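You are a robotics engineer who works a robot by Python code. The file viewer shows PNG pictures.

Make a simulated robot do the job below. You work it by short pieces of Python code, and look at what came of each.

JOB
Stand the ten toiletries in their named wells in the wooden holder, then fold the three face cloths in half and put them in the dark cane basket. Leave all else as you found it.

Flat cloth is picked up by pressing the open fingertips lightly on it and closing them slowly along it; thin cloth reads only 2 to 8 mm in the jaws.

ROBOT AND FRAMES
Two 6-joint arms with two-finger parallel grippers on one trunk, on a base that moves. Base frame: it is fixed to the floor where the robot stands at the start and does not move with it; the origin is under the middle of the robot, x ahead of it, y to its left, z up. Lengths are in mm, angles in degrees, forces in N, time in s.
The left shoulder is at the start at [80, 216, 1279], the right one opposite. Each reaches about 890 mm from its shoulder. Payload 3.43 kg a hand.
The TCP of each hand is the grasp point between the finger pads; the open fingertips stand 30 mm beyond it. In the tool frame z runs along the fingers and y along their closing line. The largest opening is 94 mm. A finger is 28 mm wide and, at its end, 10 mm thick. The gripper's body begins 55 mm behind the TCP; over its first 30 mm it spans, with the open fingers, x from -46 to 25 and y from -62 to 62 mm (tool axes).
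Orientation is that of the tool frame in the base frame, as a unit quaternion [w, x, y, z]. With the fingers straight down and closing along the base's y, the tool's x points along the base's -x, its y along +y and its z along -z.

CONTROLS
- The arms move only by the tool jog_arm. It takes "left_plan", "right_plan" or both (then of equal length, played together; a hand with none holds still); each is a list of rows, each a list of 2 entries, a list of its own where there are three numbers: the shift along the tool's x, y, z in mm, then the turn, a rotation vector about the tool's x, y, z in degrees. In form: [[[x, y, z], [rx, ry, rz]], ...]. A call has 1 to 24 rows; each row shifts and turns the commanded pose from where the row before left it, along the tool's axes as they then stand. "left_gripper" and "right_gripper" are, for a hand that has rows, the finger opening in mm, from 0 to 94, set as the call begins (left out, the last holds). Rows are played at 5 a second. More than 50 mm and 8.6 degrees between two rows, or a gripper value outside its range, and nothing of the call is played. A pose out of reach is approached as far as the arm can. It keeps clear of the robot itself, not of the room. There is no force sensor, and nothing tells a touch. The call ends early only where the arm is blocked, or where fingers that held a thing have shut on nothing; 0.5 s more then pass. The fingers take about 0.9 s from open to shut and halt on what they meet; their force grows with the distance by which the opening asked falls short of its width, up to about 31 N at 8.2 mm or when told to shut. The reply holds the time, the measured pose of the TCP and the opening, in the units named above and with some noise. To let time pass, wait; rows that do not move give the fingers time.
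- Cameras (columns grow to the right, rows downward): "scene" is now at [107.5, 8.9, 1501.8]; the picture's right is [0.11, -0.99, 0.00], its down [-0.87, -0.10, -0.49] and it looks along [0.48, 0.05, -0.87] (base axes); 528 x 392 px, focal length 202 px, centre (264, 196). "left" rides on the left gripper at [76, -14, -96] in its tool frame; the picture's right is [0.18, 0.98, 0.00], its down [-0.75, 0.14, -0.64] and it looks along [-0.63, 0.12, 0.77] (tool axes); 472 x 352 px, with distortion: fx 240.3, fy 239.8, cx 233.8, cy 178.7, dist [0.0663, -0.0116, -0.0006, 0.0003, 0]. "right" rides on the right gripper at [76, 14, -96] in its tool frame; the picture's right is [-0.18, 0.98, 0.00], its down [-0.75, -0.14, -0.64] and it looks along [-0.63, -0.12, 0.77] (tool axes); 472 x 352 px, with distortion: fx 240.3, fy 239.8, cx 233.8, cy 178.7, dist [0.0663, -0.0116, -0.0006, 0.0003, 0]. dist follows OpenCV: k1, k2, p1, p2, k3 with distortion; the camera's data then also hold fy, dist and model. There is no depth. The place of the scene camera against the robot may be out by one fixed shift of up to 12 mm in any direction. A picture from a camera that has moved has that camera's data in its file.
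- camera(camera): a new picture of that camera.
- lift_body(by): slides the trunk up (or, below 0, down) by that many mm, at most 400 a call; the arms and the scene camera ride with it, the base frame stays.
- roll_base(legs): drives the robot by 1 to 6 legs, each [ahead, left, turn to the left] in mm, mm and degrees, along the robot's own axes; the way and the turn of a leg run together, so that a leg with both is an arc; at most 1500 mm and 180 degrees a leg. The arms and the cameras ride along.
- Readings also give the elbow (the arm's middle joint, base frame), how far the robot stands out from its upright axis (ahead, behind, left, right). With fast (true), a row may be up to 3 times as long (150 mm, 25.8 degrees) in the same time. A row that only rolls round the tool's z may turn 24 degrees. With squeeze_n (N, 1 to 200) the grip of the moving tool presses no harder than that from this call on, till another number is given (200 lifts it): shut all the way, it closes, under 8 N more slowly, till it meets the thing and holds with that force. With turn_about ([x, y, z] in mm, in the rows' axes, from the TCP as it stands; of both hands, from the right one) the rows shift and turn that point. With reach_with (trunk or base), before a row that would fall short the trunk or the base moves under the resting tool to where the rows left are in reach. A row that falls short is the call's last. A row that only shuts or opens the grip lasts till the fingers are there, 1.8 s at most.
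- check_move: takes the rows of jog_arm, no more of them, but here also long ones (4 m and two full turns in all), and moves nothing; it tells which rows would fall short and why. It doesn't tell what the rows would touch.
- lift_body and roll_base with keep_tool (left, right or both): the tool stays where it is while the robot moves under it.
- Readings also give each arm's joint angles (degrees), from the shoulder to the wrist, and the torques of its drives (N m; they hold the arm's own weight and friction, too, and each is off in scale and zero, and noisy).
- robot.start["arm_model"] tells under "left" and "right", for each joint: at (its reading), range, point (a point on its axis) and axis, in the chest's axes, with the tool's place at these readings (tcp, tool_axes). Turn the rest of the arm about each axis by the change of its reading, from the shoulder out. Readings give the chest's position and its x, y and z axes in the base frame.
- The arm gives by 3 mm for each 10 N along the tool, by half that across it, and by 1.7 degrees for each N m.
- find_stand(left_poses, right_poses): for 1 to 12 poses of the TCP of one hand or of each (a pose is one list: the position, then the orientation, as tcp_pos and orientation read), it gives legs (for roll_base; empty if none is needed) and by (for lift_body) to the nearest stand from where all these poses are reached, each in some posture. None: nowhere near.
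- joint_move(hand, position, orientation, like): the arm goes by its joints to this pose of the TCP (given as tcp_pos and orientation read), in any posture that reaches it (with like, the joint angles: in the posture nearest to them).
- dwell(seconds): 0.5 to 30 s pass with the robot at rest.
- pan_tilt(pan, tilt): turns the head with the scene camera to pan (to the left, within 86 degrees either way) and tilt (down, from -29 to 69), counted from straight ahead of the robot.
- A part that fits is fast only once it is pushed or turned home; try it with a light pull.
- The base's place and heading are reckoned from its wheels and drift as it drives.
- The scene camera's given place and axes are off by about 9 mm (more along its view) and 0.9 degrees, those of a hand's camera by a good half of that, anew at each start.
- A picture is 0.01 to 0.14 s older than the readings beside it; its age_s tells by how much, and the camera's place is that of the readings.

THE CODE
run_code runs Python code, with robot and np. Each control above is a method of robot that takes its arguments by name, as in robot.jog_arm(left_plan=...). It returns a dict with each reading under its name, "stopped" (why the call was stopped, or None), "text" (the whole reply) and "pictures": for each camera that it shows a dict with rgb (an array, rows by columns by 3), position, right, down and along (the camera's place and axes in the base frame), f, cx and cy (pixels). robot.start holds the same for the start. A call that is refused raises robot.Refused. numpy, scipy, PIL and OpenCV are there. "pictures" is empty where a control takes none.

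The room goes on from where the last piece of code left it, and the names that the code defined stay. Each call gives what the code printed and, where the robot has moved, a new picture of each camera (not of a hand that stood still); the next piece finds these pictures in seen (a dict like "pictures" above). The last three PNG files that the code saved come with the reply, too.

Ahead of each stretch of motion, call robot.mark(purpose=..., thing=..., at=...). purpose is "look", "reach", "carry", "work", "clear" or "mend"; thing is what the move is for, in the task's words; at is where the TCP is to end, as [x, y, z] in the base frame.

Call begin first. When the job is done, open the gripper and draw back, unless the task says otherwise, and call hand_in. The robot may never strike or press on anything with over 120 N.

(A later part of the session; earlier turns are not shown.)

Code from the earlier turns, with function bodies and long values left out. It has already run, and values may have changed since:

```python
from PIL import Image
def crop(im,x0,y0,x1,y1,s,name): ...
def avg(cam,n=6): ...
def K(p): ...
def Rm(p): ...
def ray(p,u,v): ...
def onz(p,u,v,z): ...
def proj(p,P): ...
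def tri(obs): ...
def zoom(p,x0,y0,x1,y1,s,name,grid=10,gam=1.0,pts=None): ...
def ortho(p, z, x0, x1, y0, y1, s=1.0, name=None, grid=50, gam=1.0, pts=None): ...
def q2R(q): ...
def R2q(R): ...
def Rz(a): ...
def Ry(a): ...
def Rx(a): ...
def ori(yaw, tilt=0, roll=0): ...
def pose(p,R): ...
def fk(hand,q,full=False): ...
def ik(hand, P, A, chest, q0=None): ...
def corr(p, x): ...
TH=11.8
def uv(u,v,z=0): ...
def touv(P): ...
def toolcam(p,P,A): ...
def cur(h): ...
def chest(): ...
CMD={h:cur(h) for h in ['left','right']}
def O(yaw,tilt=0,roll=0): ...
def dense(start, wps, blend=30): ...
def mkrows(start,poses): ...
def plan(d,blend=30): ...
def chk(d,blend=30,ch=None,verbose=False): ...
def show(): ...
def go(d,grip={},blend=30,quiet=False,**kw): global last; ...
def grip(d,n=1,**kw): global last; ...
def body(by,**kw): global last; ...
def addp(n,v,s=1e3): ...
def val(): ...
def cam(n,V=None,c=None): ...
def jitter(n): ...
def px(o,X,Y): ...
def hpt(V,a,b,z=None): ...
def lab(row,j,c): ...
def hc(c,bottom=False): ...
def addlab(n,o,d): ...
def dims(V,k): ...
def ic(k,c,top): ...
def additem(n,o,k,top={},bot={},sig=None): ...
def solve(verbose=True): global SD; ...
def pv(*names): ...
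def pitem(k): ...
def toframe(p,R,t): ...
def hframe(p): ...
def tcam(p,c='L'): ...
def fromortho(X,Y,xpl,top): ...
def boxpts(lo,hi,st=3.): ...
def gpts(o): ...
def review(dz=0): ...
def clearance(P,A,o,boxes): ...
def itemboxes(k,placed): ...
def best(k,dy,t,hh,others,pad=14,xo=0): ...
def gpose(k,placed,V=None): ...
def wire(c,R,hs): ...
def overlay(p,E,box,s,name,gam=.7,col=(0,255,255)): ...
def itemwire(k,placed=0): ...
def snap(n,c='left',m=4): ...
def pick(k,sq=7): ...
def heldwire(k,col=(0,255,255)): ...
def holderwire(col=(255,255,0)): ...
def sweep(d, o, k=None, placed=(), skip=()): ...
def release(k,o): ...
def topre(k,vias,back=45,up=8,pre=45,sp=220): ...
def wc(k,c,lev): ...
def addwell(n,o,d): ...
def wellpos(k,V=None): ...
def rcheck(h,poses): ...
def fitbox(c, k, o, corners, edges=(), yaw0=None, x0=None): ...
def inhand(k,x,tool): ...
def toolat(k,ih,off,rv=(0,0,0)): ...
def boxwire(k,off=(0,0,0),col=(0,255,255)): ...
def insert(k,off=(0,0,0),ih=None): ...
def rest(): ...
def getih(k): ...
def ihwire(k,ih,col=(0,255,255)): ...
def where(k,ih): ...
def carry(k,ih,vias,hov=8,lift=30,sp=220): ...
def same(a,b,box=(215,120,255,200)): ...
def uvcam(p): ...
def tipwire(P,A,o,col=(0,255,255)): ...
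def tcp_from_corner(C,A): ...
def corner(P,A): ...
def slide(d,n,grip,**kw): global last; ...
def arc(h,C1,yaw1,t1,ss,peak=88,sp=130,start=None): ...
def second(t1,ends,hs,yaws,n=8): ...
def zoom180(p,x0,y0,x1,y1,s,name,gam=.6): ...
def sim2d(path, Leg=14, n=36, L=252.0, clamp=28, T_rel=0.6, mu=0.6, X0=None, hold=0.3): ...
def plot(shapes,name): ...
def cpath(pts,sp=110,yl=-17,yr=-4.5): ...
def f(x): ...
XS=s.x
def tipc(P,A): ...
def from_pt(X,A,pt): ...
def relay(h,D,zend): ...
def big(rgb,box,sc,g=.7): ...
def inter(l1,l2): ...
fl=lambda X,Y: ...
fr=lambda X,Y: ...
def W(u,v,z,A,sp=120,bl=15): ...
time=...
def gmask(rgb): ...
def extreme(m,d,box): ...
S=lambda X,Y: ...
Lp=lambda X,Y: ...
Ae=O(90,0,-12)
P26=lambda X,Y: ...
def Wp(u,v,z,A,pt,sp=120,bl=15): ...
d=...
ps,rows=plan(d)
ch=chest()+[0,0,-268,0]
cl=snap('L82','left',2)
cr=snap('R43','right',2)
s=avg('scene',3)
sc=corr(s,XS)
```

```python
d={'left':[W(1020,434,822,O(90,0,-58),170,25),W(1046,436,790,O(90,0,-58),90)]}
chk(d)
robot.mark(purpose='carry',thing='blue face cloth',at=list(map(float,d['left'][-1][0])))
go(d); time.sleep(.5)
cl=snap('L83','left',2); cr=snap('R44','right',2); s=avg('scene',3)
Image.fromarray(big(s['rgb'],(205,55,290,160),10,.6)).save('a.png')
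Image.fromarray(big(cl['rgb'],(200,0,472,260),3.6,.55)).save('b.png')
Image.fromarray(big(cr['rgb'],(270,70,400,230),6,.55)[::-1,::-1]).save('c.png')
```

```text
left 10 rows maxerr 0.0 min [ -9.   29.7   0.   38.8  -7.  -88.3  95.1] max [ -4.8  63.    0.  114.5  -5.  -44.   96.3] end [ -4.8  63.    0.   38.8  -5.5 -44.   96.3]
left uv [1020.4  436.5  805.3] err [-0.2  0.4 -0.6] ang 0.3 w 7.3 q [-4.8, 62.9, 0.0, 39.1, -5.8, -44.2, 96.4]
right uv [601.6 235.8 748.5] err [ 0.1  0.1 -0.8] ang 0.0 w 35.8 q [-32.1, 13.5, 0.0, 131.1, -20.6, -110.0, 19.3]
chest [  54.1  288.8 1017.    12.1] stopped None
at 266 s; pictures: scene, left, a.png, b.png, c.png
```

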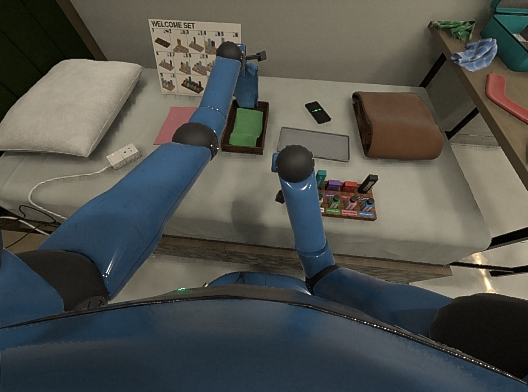

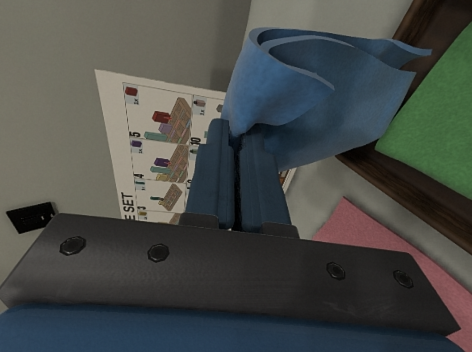

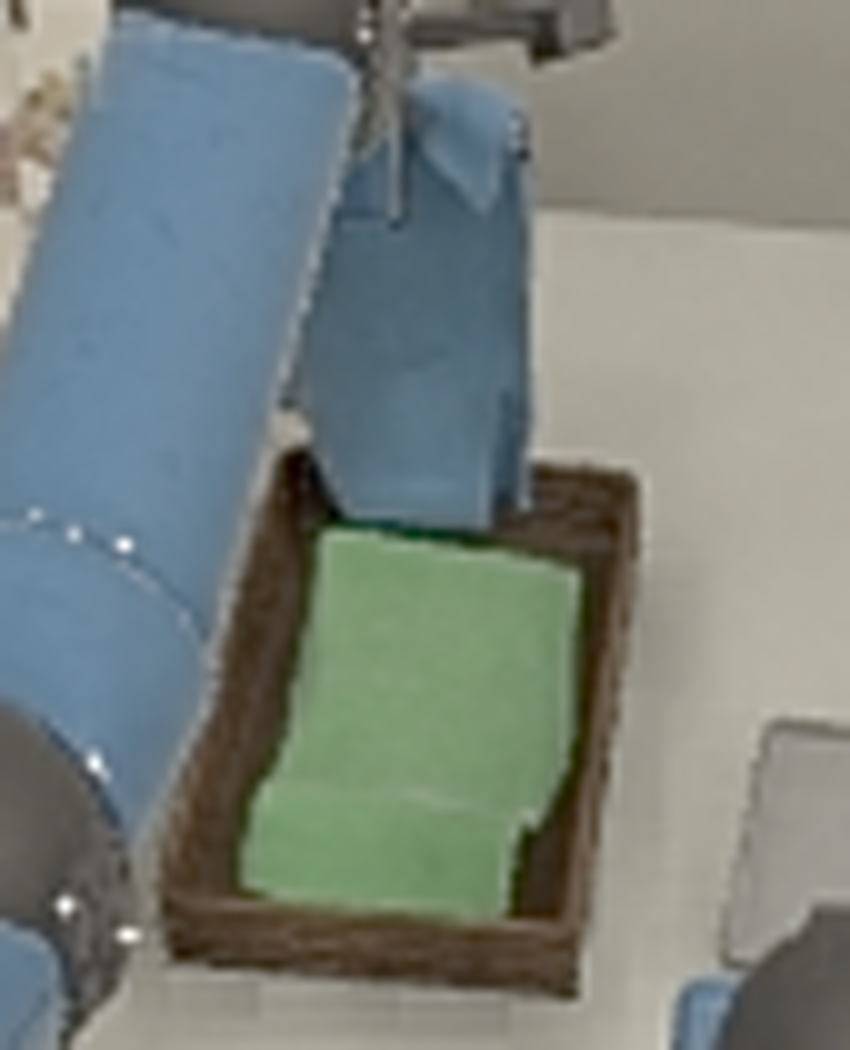

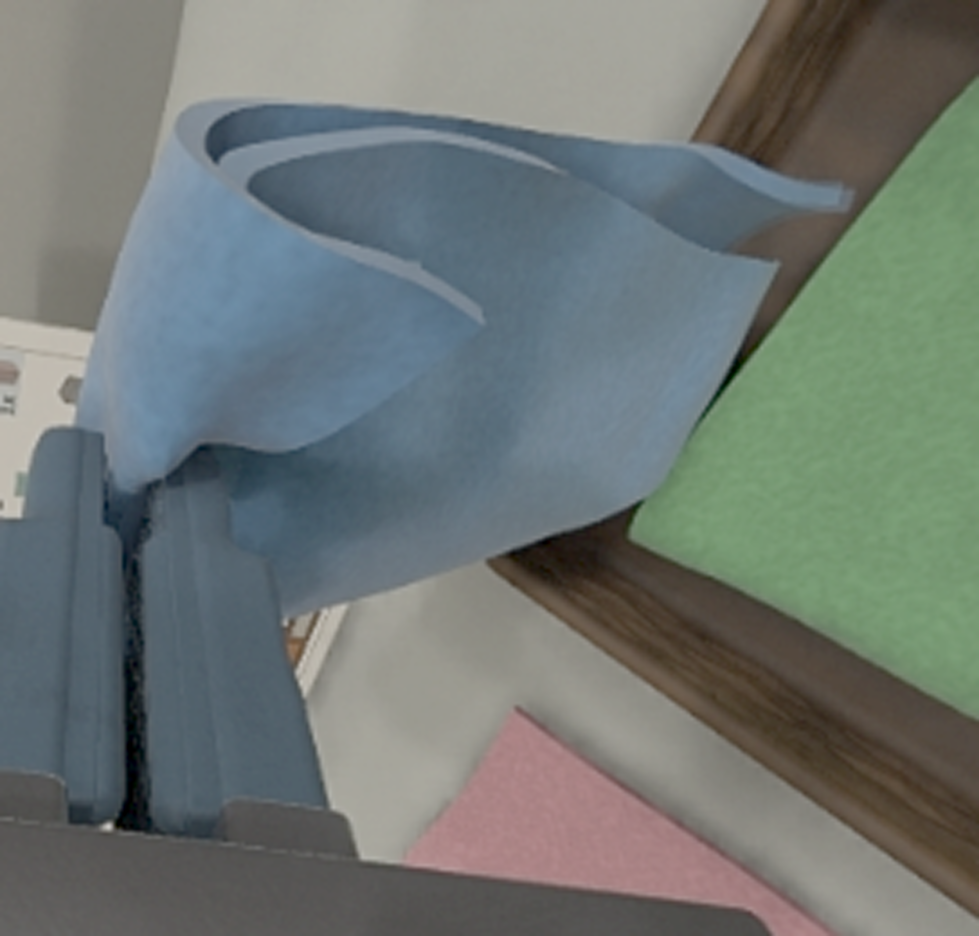

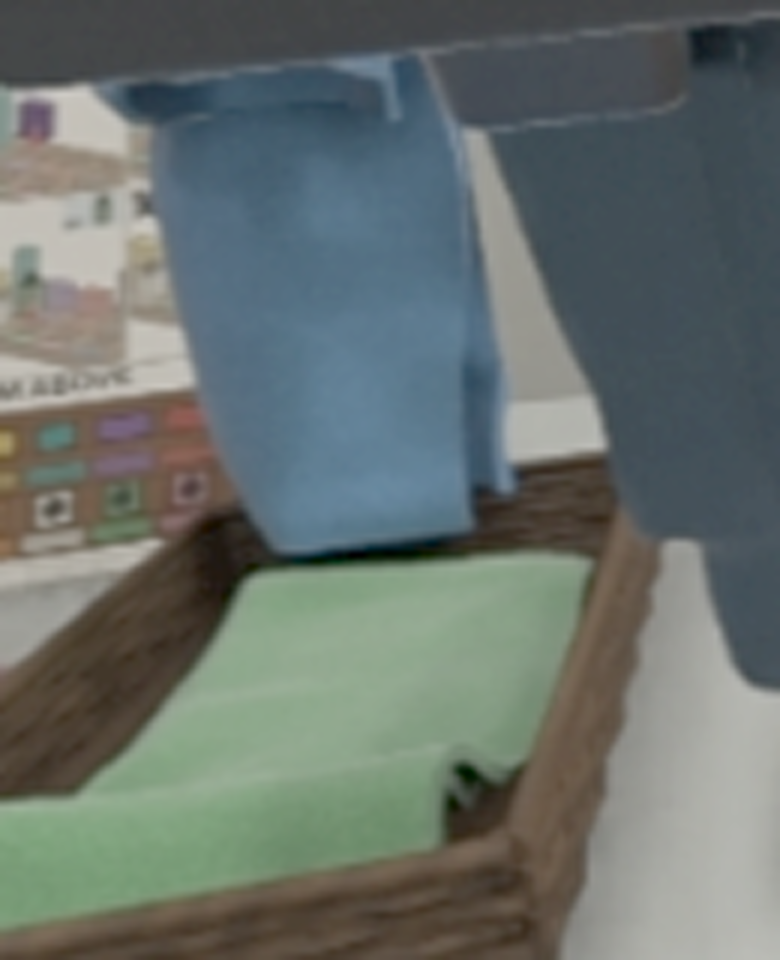

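```python
d={'left':[W(1038,432,770,O(90,0,-57),100,8),W(1012,417,742,O(90,0,-52),100,12),W(970,412,702,O(90,0,-43),110,12),W(920,416,662,O(90,0,-29),110,12),W(868,420,630,O(90,0,-14),110)]}
chk(d)
robot.mark(purpose='carry',thing='blue face cloth',at=list(map(float,d['left'][-1][0])))
go(d)
cl=snap('L84','left',3); s=avg('scene',4); sc=corr(s,XS); cr=snap('R45','right',2)
Image.fromarray(big(s['rgb'],(190,70,300,180),9,.6)).save('a.png')
Image.fromarray(big(cl['rgb'],(0,0,472,260),2.6,.55)).save('b.png')
Image.fromarray(big(cr['rgb'],(270,50,440,200),6,.55)[::-1,::-1]).save('c.png')
```

```text
left 11 rows maxerr 0.0 min [ -7.2  50.8   0.   39.9  -6.2 -89.4  96.1] max [ -5.   61.7   0.   55.2  -1.5 -44.4  97.7] end [ -6.5  51.5   0.   51.8  -1.5 -89.4  96.1]
left uv [860.7 421.  658.2] err [-0.3  1.  -0.9] ang 0.1 w 6.7 q [-6.4, 51.4, 0.0, 52.0, -1.6, -89.5, 96.0]
right uv [601.6 235.7 748.5] err [ 0.1  0.  -0.8] ang 0.0 w 35.8 q [-32.1, 13.5, 0.0, 131.1, -20.6, -110.0, 19.3]
chest [  54.1  288.7 1017.    12.1] stopped None
at 269 s; pictures: scene, left, a.png, b.png, c.png
```

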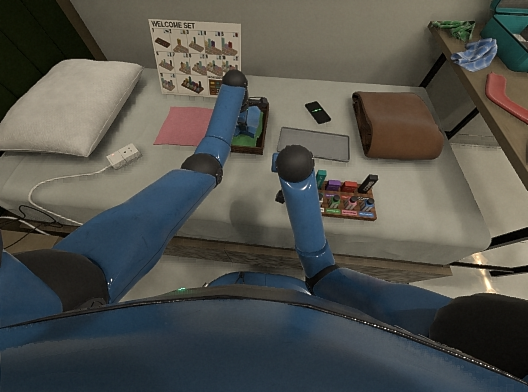

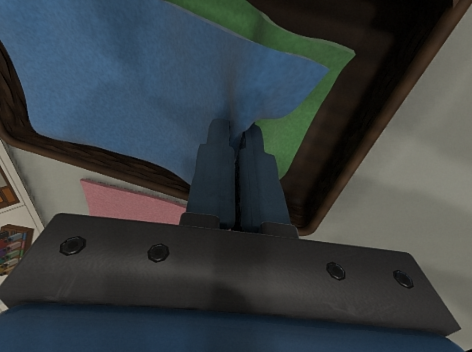

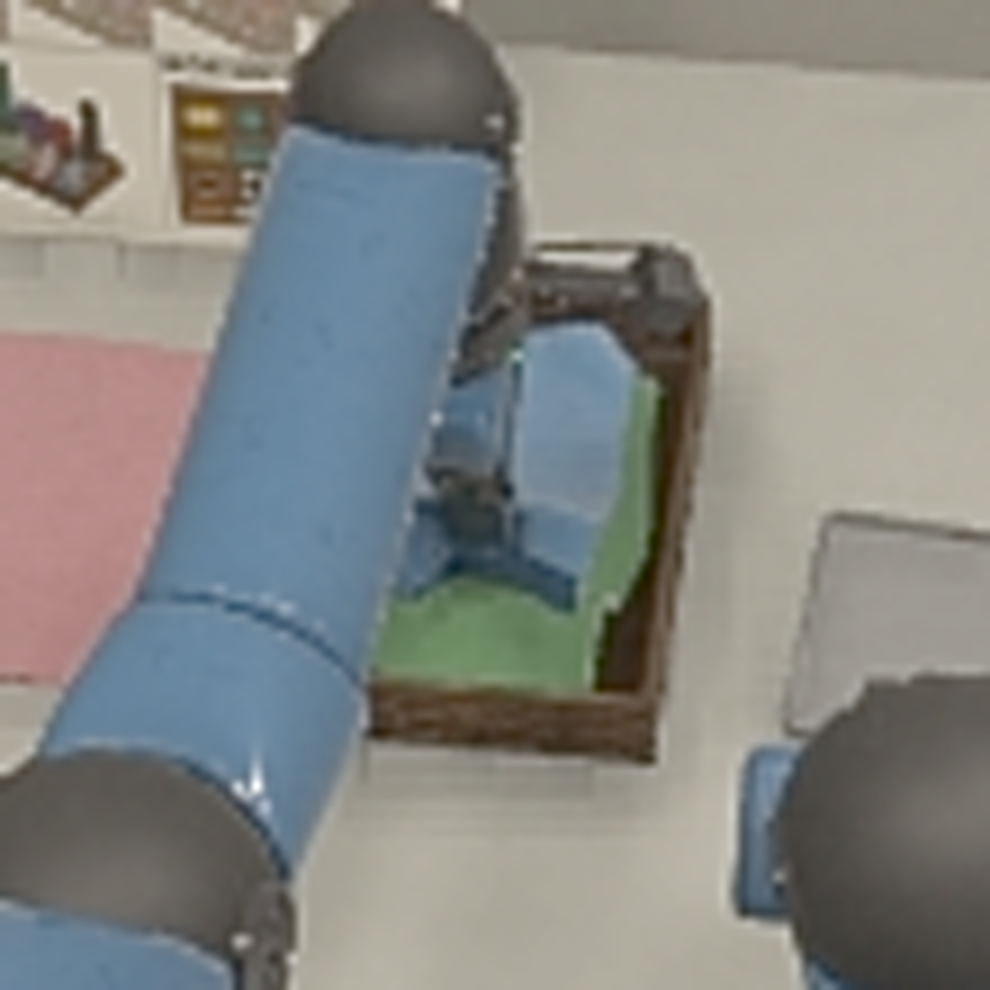

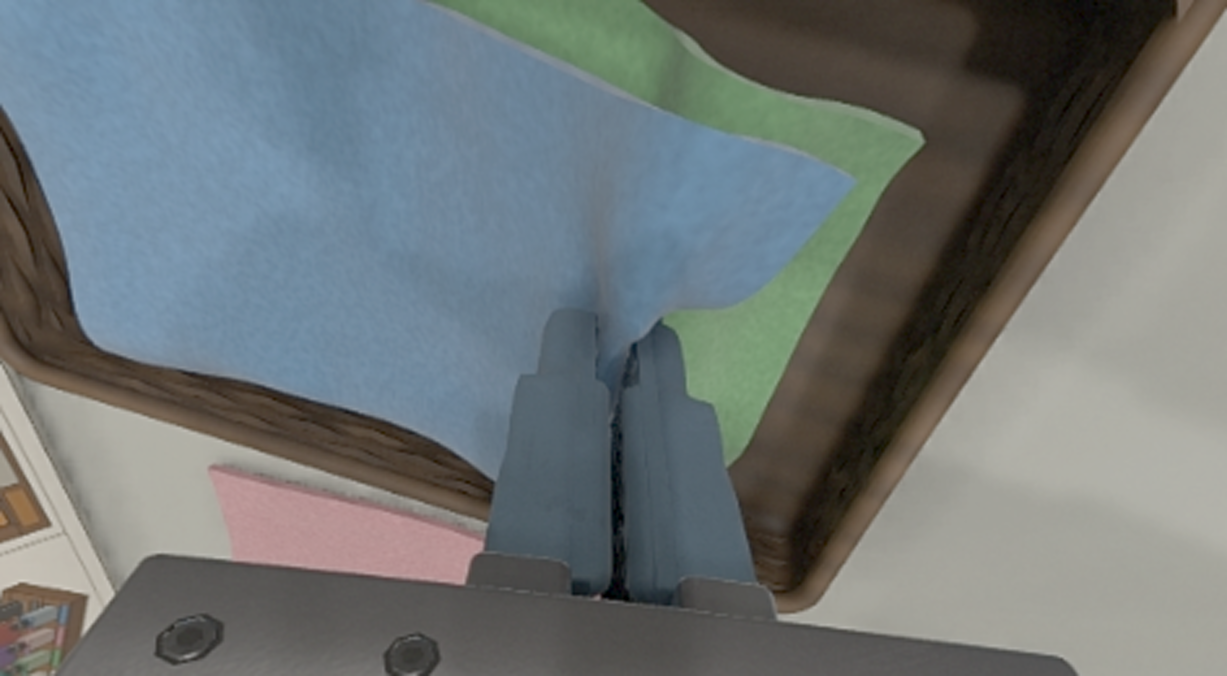

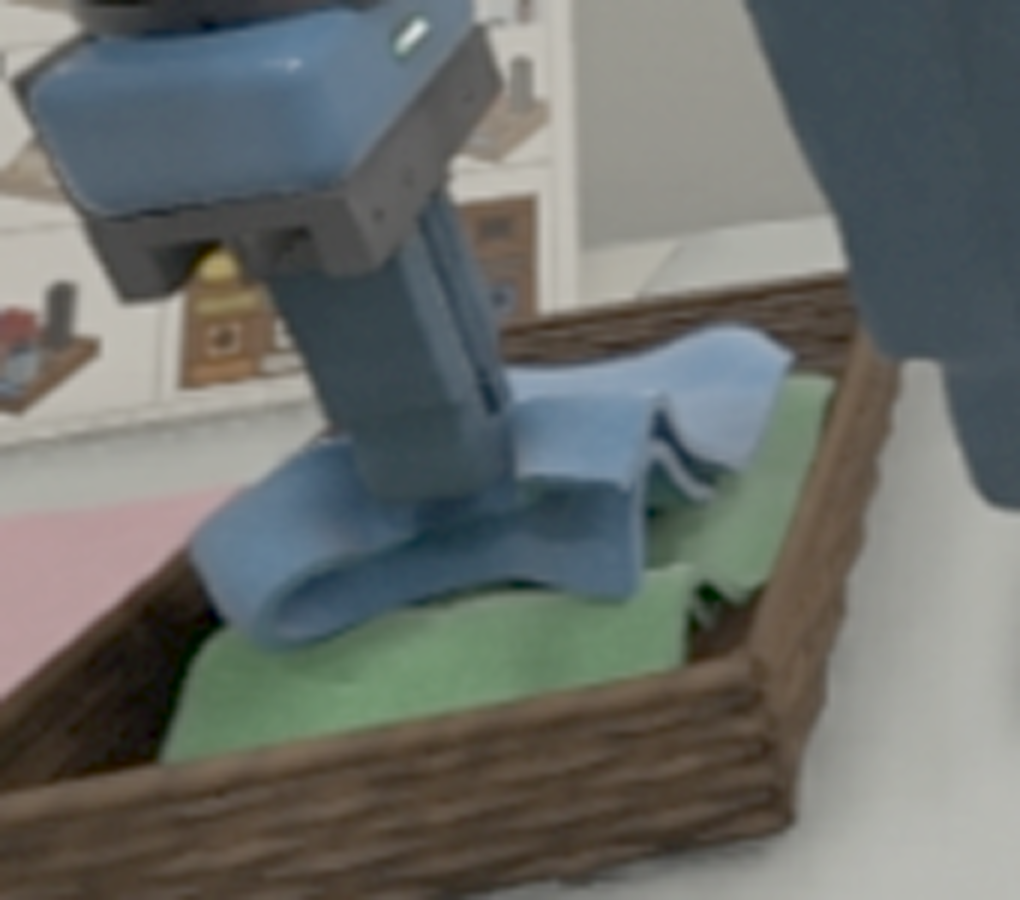

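```python
d={'left':[W(838,415,626,O(90,0,-12),70,6),W(840,415,606,Ae,60,6),W(858,416,591,Ae,50)]}
chk(d)
robot.mark(purpose='carry',thing='blue face cloth',at=list(map(float,d['left'][-1][0])))
go(d)
cl=snap('L85','left',3); s=avg('scene',4); cr=snap('R46','right',3)
Image.fromarray(big(s['rgb'],(190,70,300,180),9,.6)).save('a.png')
Image.fromarray(big(cl['rgb'],(0,0,472,260),2.6,.55)).save('b.png')
Image.fromarray(big(cr['rgb'],(270,50,440,200),6,.55)[::-1,::-1]).save('c.png')
```

```text
left 7 rows maxerr 0.0 min [ -7.2  46.5   0.   47.2  -1.5 -94.7  96.2] max [ -6.7  50.5   0.   60.1  -1.4 -85.8  96.7] end [ -6.9  50.5   0.   47.2  -1.4 -85.8  96.6]
left uv [851.5 416.9 622. ] err [-0.4  0.8  1.7] ang 0.1 w 6.7 q [-6.8, 50.3, 0.0, 47.7, -1.4, -86.1, 96.4]
right uv [601.2 235.5 748.7] err [-0.3 -0.2 -0.6] ang 0.1 w 35.8 q [-32.1, 13.5, 0.0, 131.1, -20.6, -110.0, 19.3]
chest [  53.6  288.5 1017.    12.1] stopped None
at 271 s; pictures: scene, left, a.png, b.png, c.png
```

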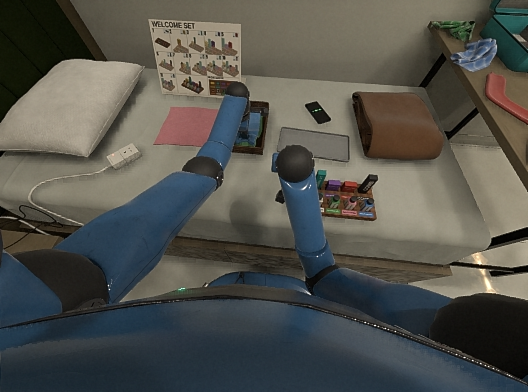

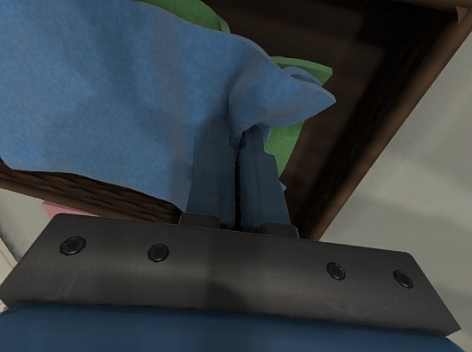

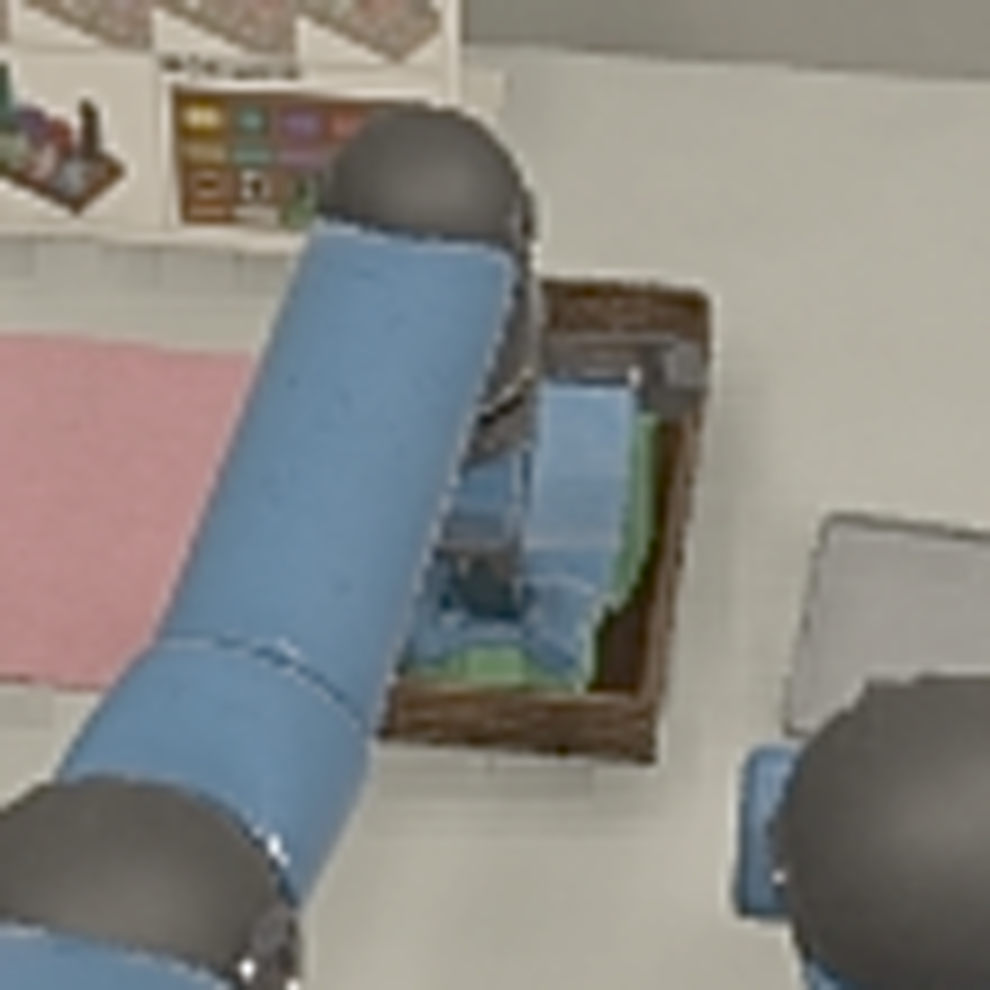

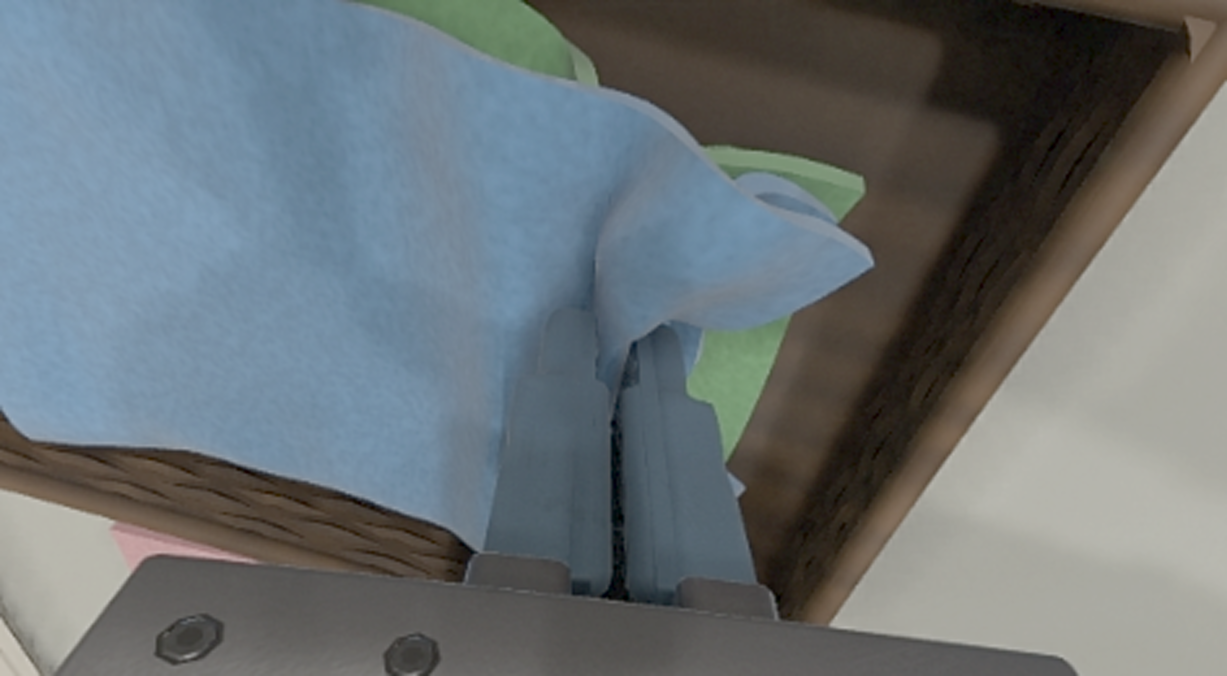

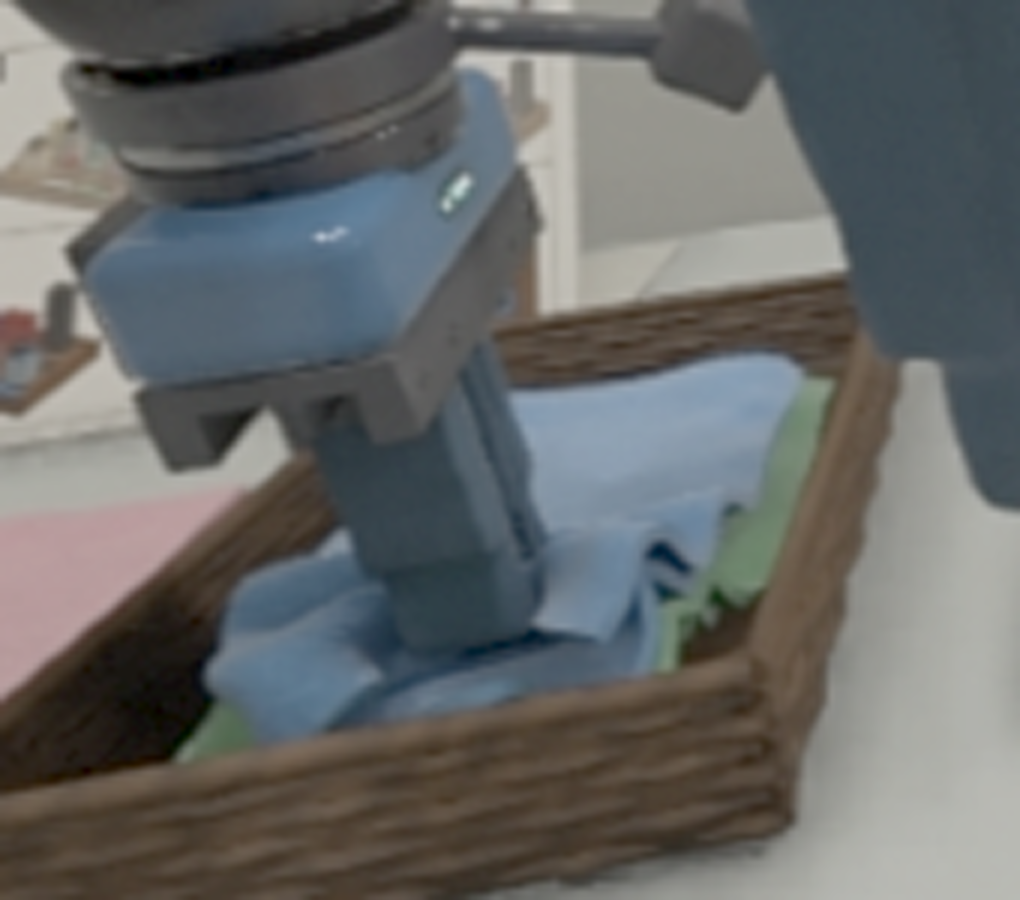

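```python
d={'left':[W(854,416,597,Ae,50,3),W(842,416,595,Ae,50,3),W(839,416,590,Ae,40)]}
robot.mark(purpose='carry',thing='blue face cloth',at=list(map(float,d['left'][-1][0])))
go(d)
robot.mark(purpose='clear',thing='blue face cloth',at=list(map(float,CMD['left'][0]+[0,0,40])))
slide({'left':Rz(TH)@np.array([2,0,0.])},3,44,squeeze_n=20)
d={'left':[W(846,418,632,Ae,100)]}
go(d,{'left':60})
cl=snap('L86','left',3); s=avg('scene',4); cr=snap('R47','right',3)
Image.fromarray(big(s['rgb'],(190,70,300,180),9,.6)).save('a.png')
Image.fromarray(big(cl['rgb'],(0,0,472,260),2.6,.55)).save('b.png')
Image.fromarray(big(cr['rgb'],(270,50,440,200),6,.55)[::-1,::-1]).save('c.png')
```

```text
left uv [832.6 417.2 619.4] err [-0.4  1.2  0.1] ang 0.2 w 6.7 q [-7.0, 45.7, 0.0, 56.3, -1.6, -90.0, 96.6]
right uv [601.3 235.8 748.8] err [-0.2  0.1 -0.5] ang 0.1 w 35.8 q [-32.1, 13.5, 0.0, 131.1, -20.6, -110.0, 19.3]
chest [  53.6  288.7 1017.    12.1] stopped None
left uv [834.8 417.3 618.9] err [-0.3  1.3 -0.4] ang 0.2 w 43.7 q [-7.0, 46.1, 0.0, 55.4, -1.6, -89.6, 96.5]
right uv [601.5 235.8 748.6] err [ 0.   0.1 -0.7] ang 0.0 w 35.8 q [-32.1, 13.5, 0.0, 131.1, -20.6, -110.0, 19.3]
chest [  54.   288.7 1017.    12.1] stopped None
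left uv [839.9 419.1 661.1] err [-0.1  1.1 -0.2] ang 0.2 w 59.6 q [-6.8, 48.4, 0.0, 58.6, -1.5, -95.0, 96.2]
right uv [601.5 235.7 748.5] err [ 0.   0.  -0.8] ang 0.0 w 35.8 q [-32.1, 13.5, 0.0, 131.1, -20.6, -110.0, 19.3]
chest [  54.   288.7 1016.9   12.1] stopped None
at 274 s; pictures: scene, left, a.png, b.png, c.png
```

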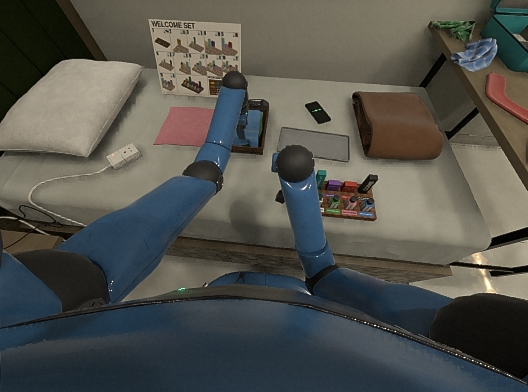

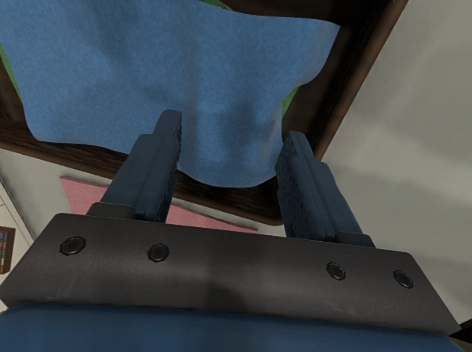

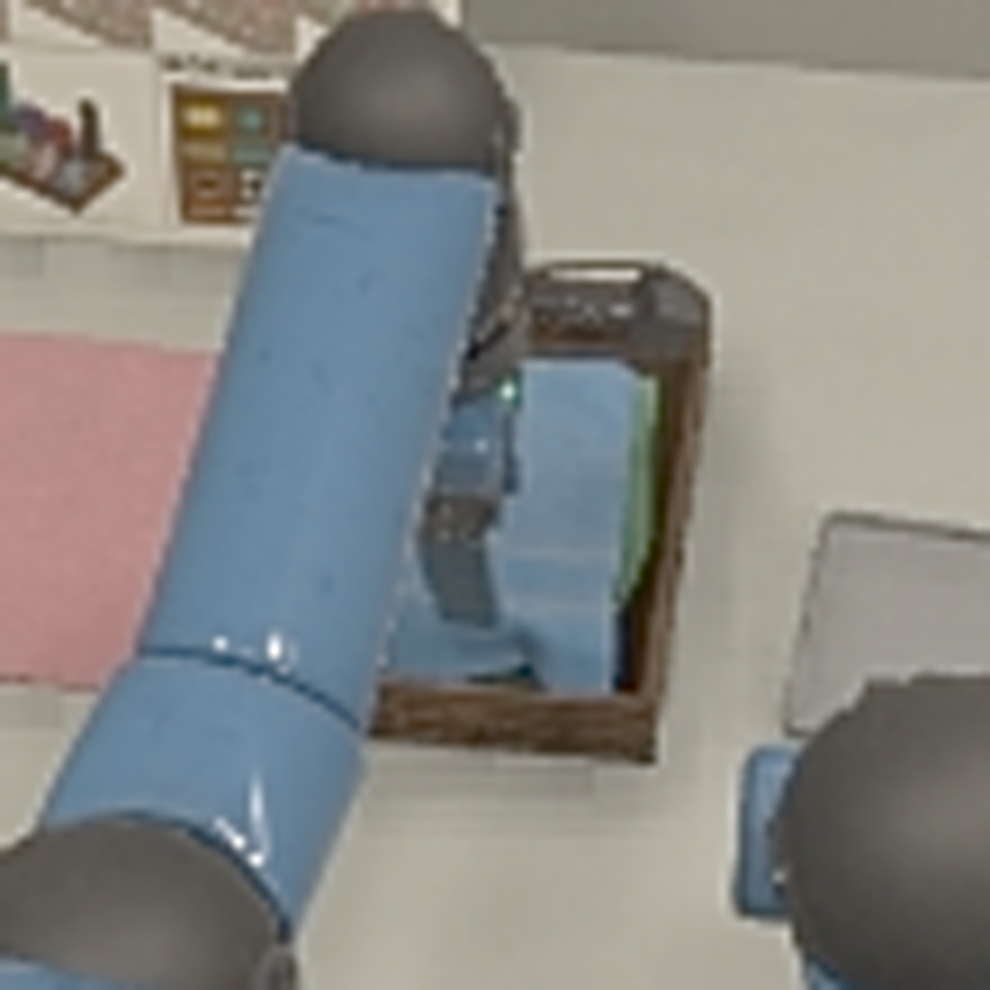

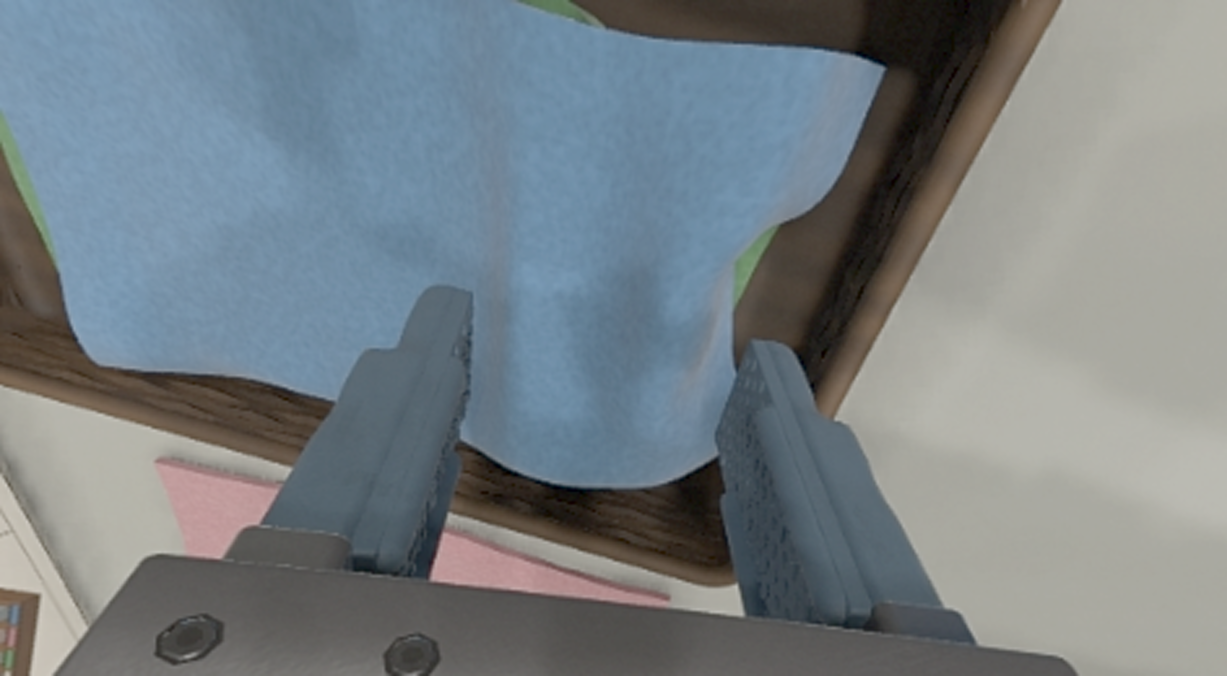

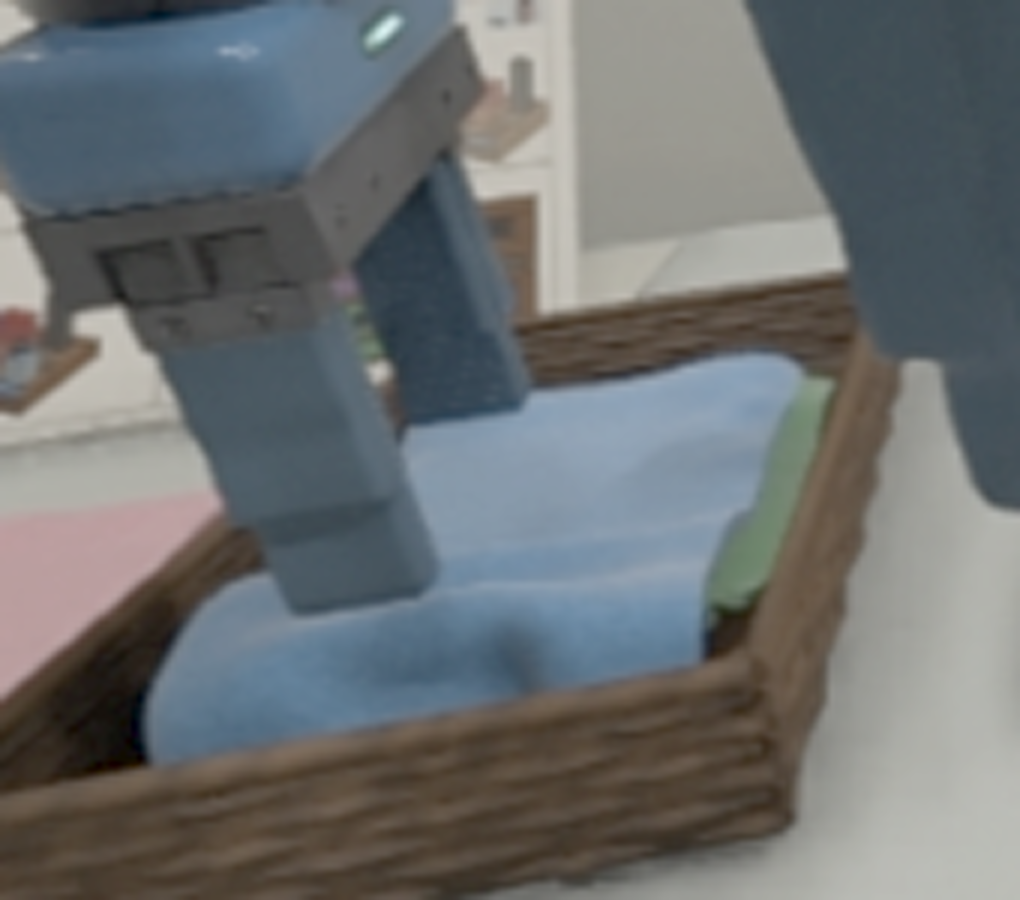

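```python
def atu(c,x,y,u):
    r=Rz(-TH)@ray(c,x,y); o=touv(c['position']); return o+r*(u-o[0])/r[0]
def atv(c,x,y,v):
    r=Rz(-TH)@ray(c,x,y); o=touv(c['position']); return o+r*(v-o[1])/r[1]
for X,Y in [(520,585),(690,565),(250,590),(600,545)]:
    print([atu(cr,440-X/6-.5,200-Y/6-.5,u).round() for u in (835,850,870,900)])
for X,Y in [(600,488),(500,465),(700,465),(400,405),(260,380),(100,362)]:
    print([atv(cl,*P26(X,Y),v).round() for v in (470,485,498)])
a=ortho(uvcam(cl),585,770,1100,320,540,2.5,'a.png',50,.5)
```

```text
[array([835., 398., 608.]), array([850., 404., 601.]), array([870., 413., 591.]), array([900., 425., 576.])]
[array([835., 359., 605.]), array([850., 363., 598.]), array([870., 369., 588.]), array([900., 379., 573.])]
[array([835., 455., 619.]), array([850., 464., 612.]), array([870., 476., 603.]), array([900., 493., 590.])]
[array([835., 378., 615.]), array([850., 384., 608.]), array([870., 391., 598.]), array([900., 402., 584.])]
[array([841., 470., 614.]), array([842., 485., 597.]), array([843., 498., 582.])]
[array([873., 470., 616.]), array([877., 485., 599.]), array([882., 498., 585.])]
[array([812., 470., 589.]), array([810., 485., 569.]), array([808., 498., 552.])]
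[array([912., 470., 601.]), array([921., 485., 582.]), array([929., 498., 566.])]
[array([954., 470., 608.]), array([968., 485., 590.]), array([981., 498., 575.])]
[array([995., 470., 620.]), array([1014.,  485.,  603.]), array([1031.,  498.,  589.])]
at 274 s; pictures: a.png
```

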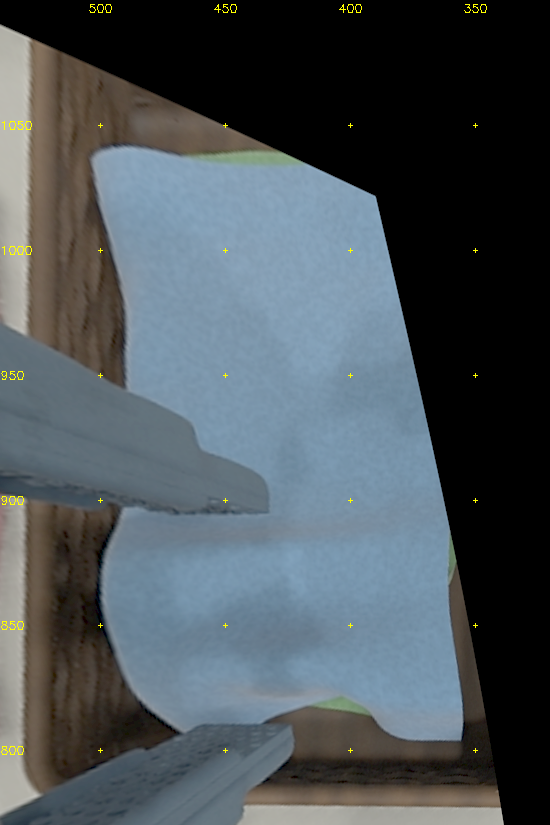

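```python
robot.mark(purpose='reach',thing='pink face cloth',at=list(map(float,uv(840,800,661))))
last=robot.roll_base(legs=[[2,380,0]])
print(last['text'][-520:], last['stopped'])
for h in CMD: CMD[h]=cur(h)
show(); print(touv(np.r_[last['robot x, y, heading'][:2],0]))
s=avg('scene',6); sc=corr(s,XS); cl=snap('L87','left',4); cr=snap('R48','right',4)
a=ortho(uvcam(sc),565,420,1180,200,1200,1.1,'a.png',100,.7)
b=ortho(uvcam(cr),565,700,1100,320,900,1.8,'b.png',50,.7)
b=ortho(uvcam(cl),565,700,1100,600,1000,2,'c.png',50,.7)
```

```text
ientation: [0.323, -0.097, 0.941, 0.031]
right_gripper_width: 35.8
right_joint angles: [-32.2, 13.5, 0.0, 131.0, -20.6, -110.0, 19.3]
right_joint torques: [0.26, 12.9, -0.09, 5.38, -0.23, 0.7, 0.0]
right_elbow: [181.0, 550.0, 673.0]
trunk travel left (down, up): [-349.0, 491.0]
robot x, y, heading: [-30.1, 657.0, 11.9]
stands out: [780.0, 410.0, 350.0, 360.0]
chest position: [-28.5, 662.6, 1017.0]
chest axes: [[0.9779, 0.2091, -0.0003], [-0.2091, 0.9779, -0.0026], [-0.0003, 0.0026, 1.0]]
head pan, tilt: [6.5, 60.9] None
left uv [835.4 801.1 659.9] err [0. 0. 0.] ang 0.0 w 59.6 q [-6.8, 48.4, 0.0, 58.6, -1.5, -95.0, 96.2]
right uv [597.2 617.8 748.6] err [0. 0. 0.] ang 0.0 w 35.8 q [-32.2, 13.5, 0.0, 131.0, -20.6, -110.0, 19.3]
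chest [ -28.5  662.6 1017.    12.1] stopped None
[104.9 649.3   0. ]
at 277 s; pictures: scene, right, left, a.png, b.png, c.png
```

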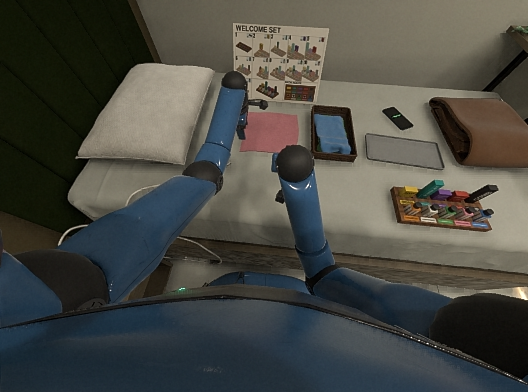

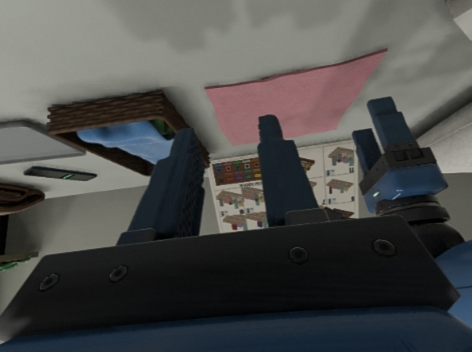

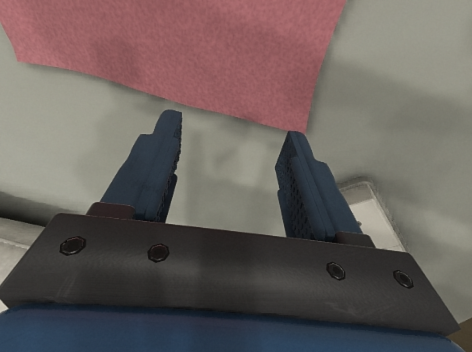

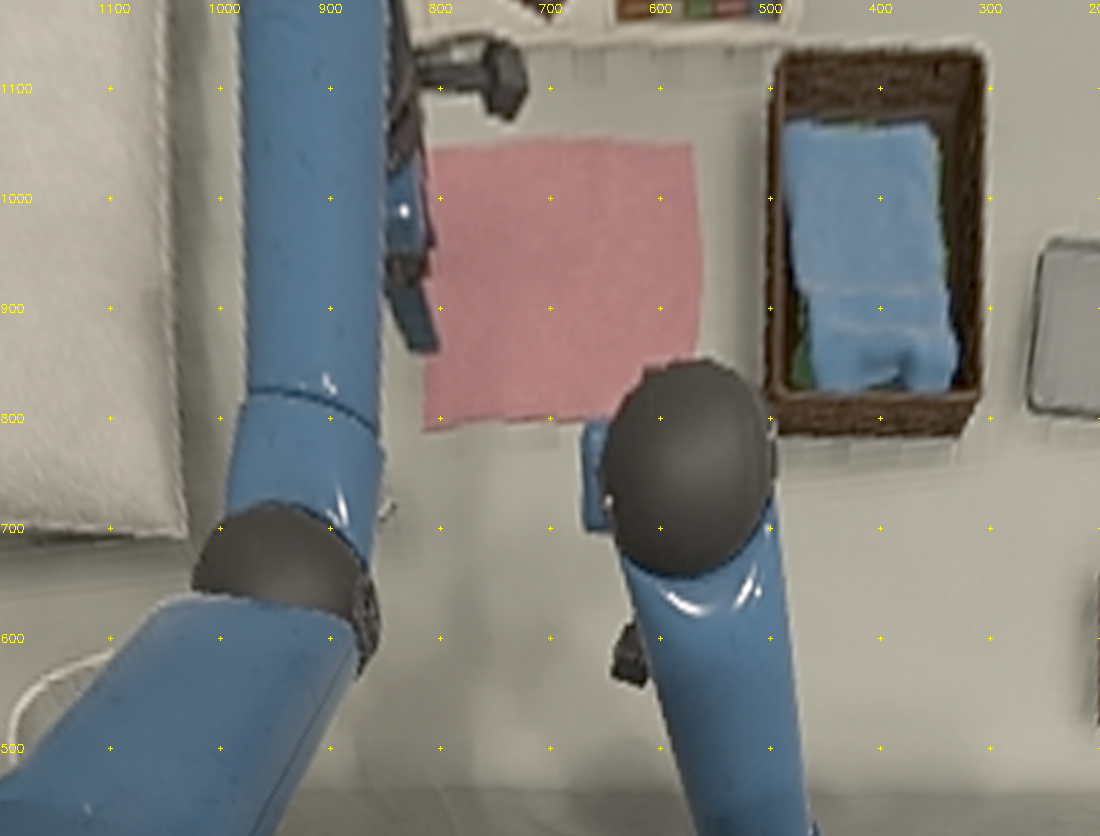

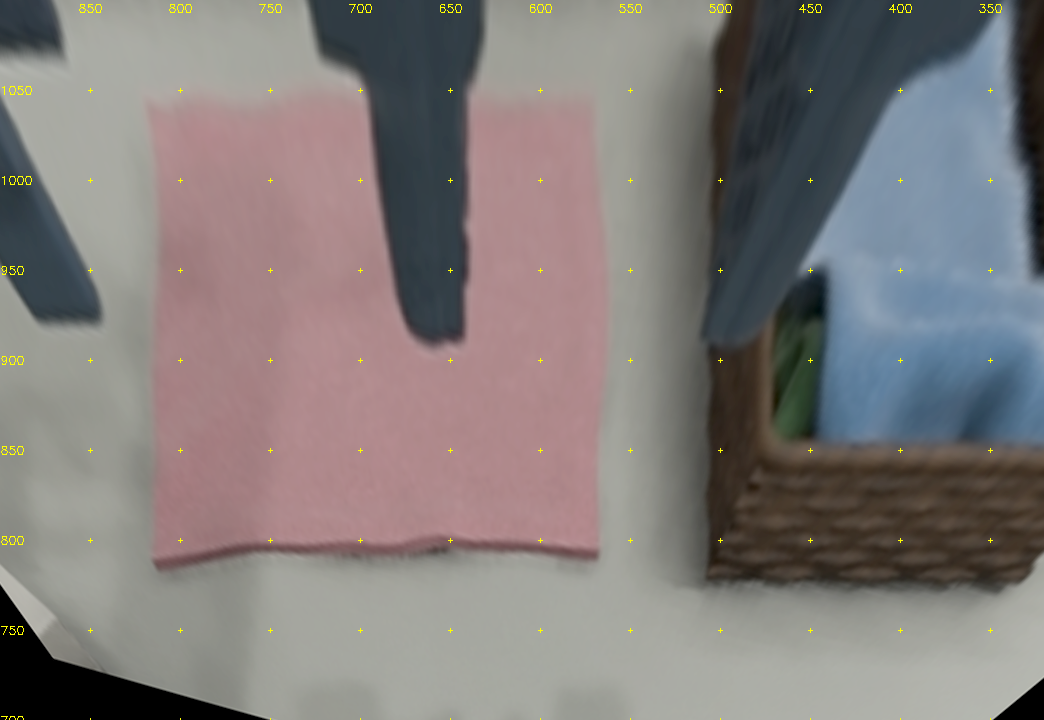

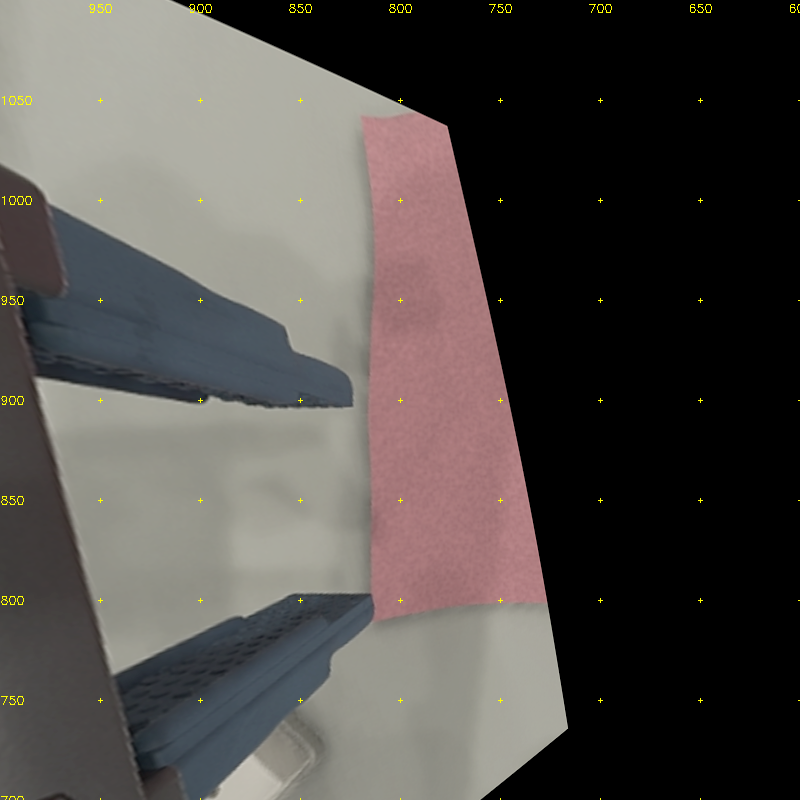

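```python
Image.fromarray(big(s['rgb'],(295,95,375,170),12,.7)).save('a.png')
Image.fromarray(big(cr['rgb'],(30,70,220,190),6,.55)[::-1,::-1]).save('b.png')
```

```text
at 277 s; pictures: a.png, b.png
```

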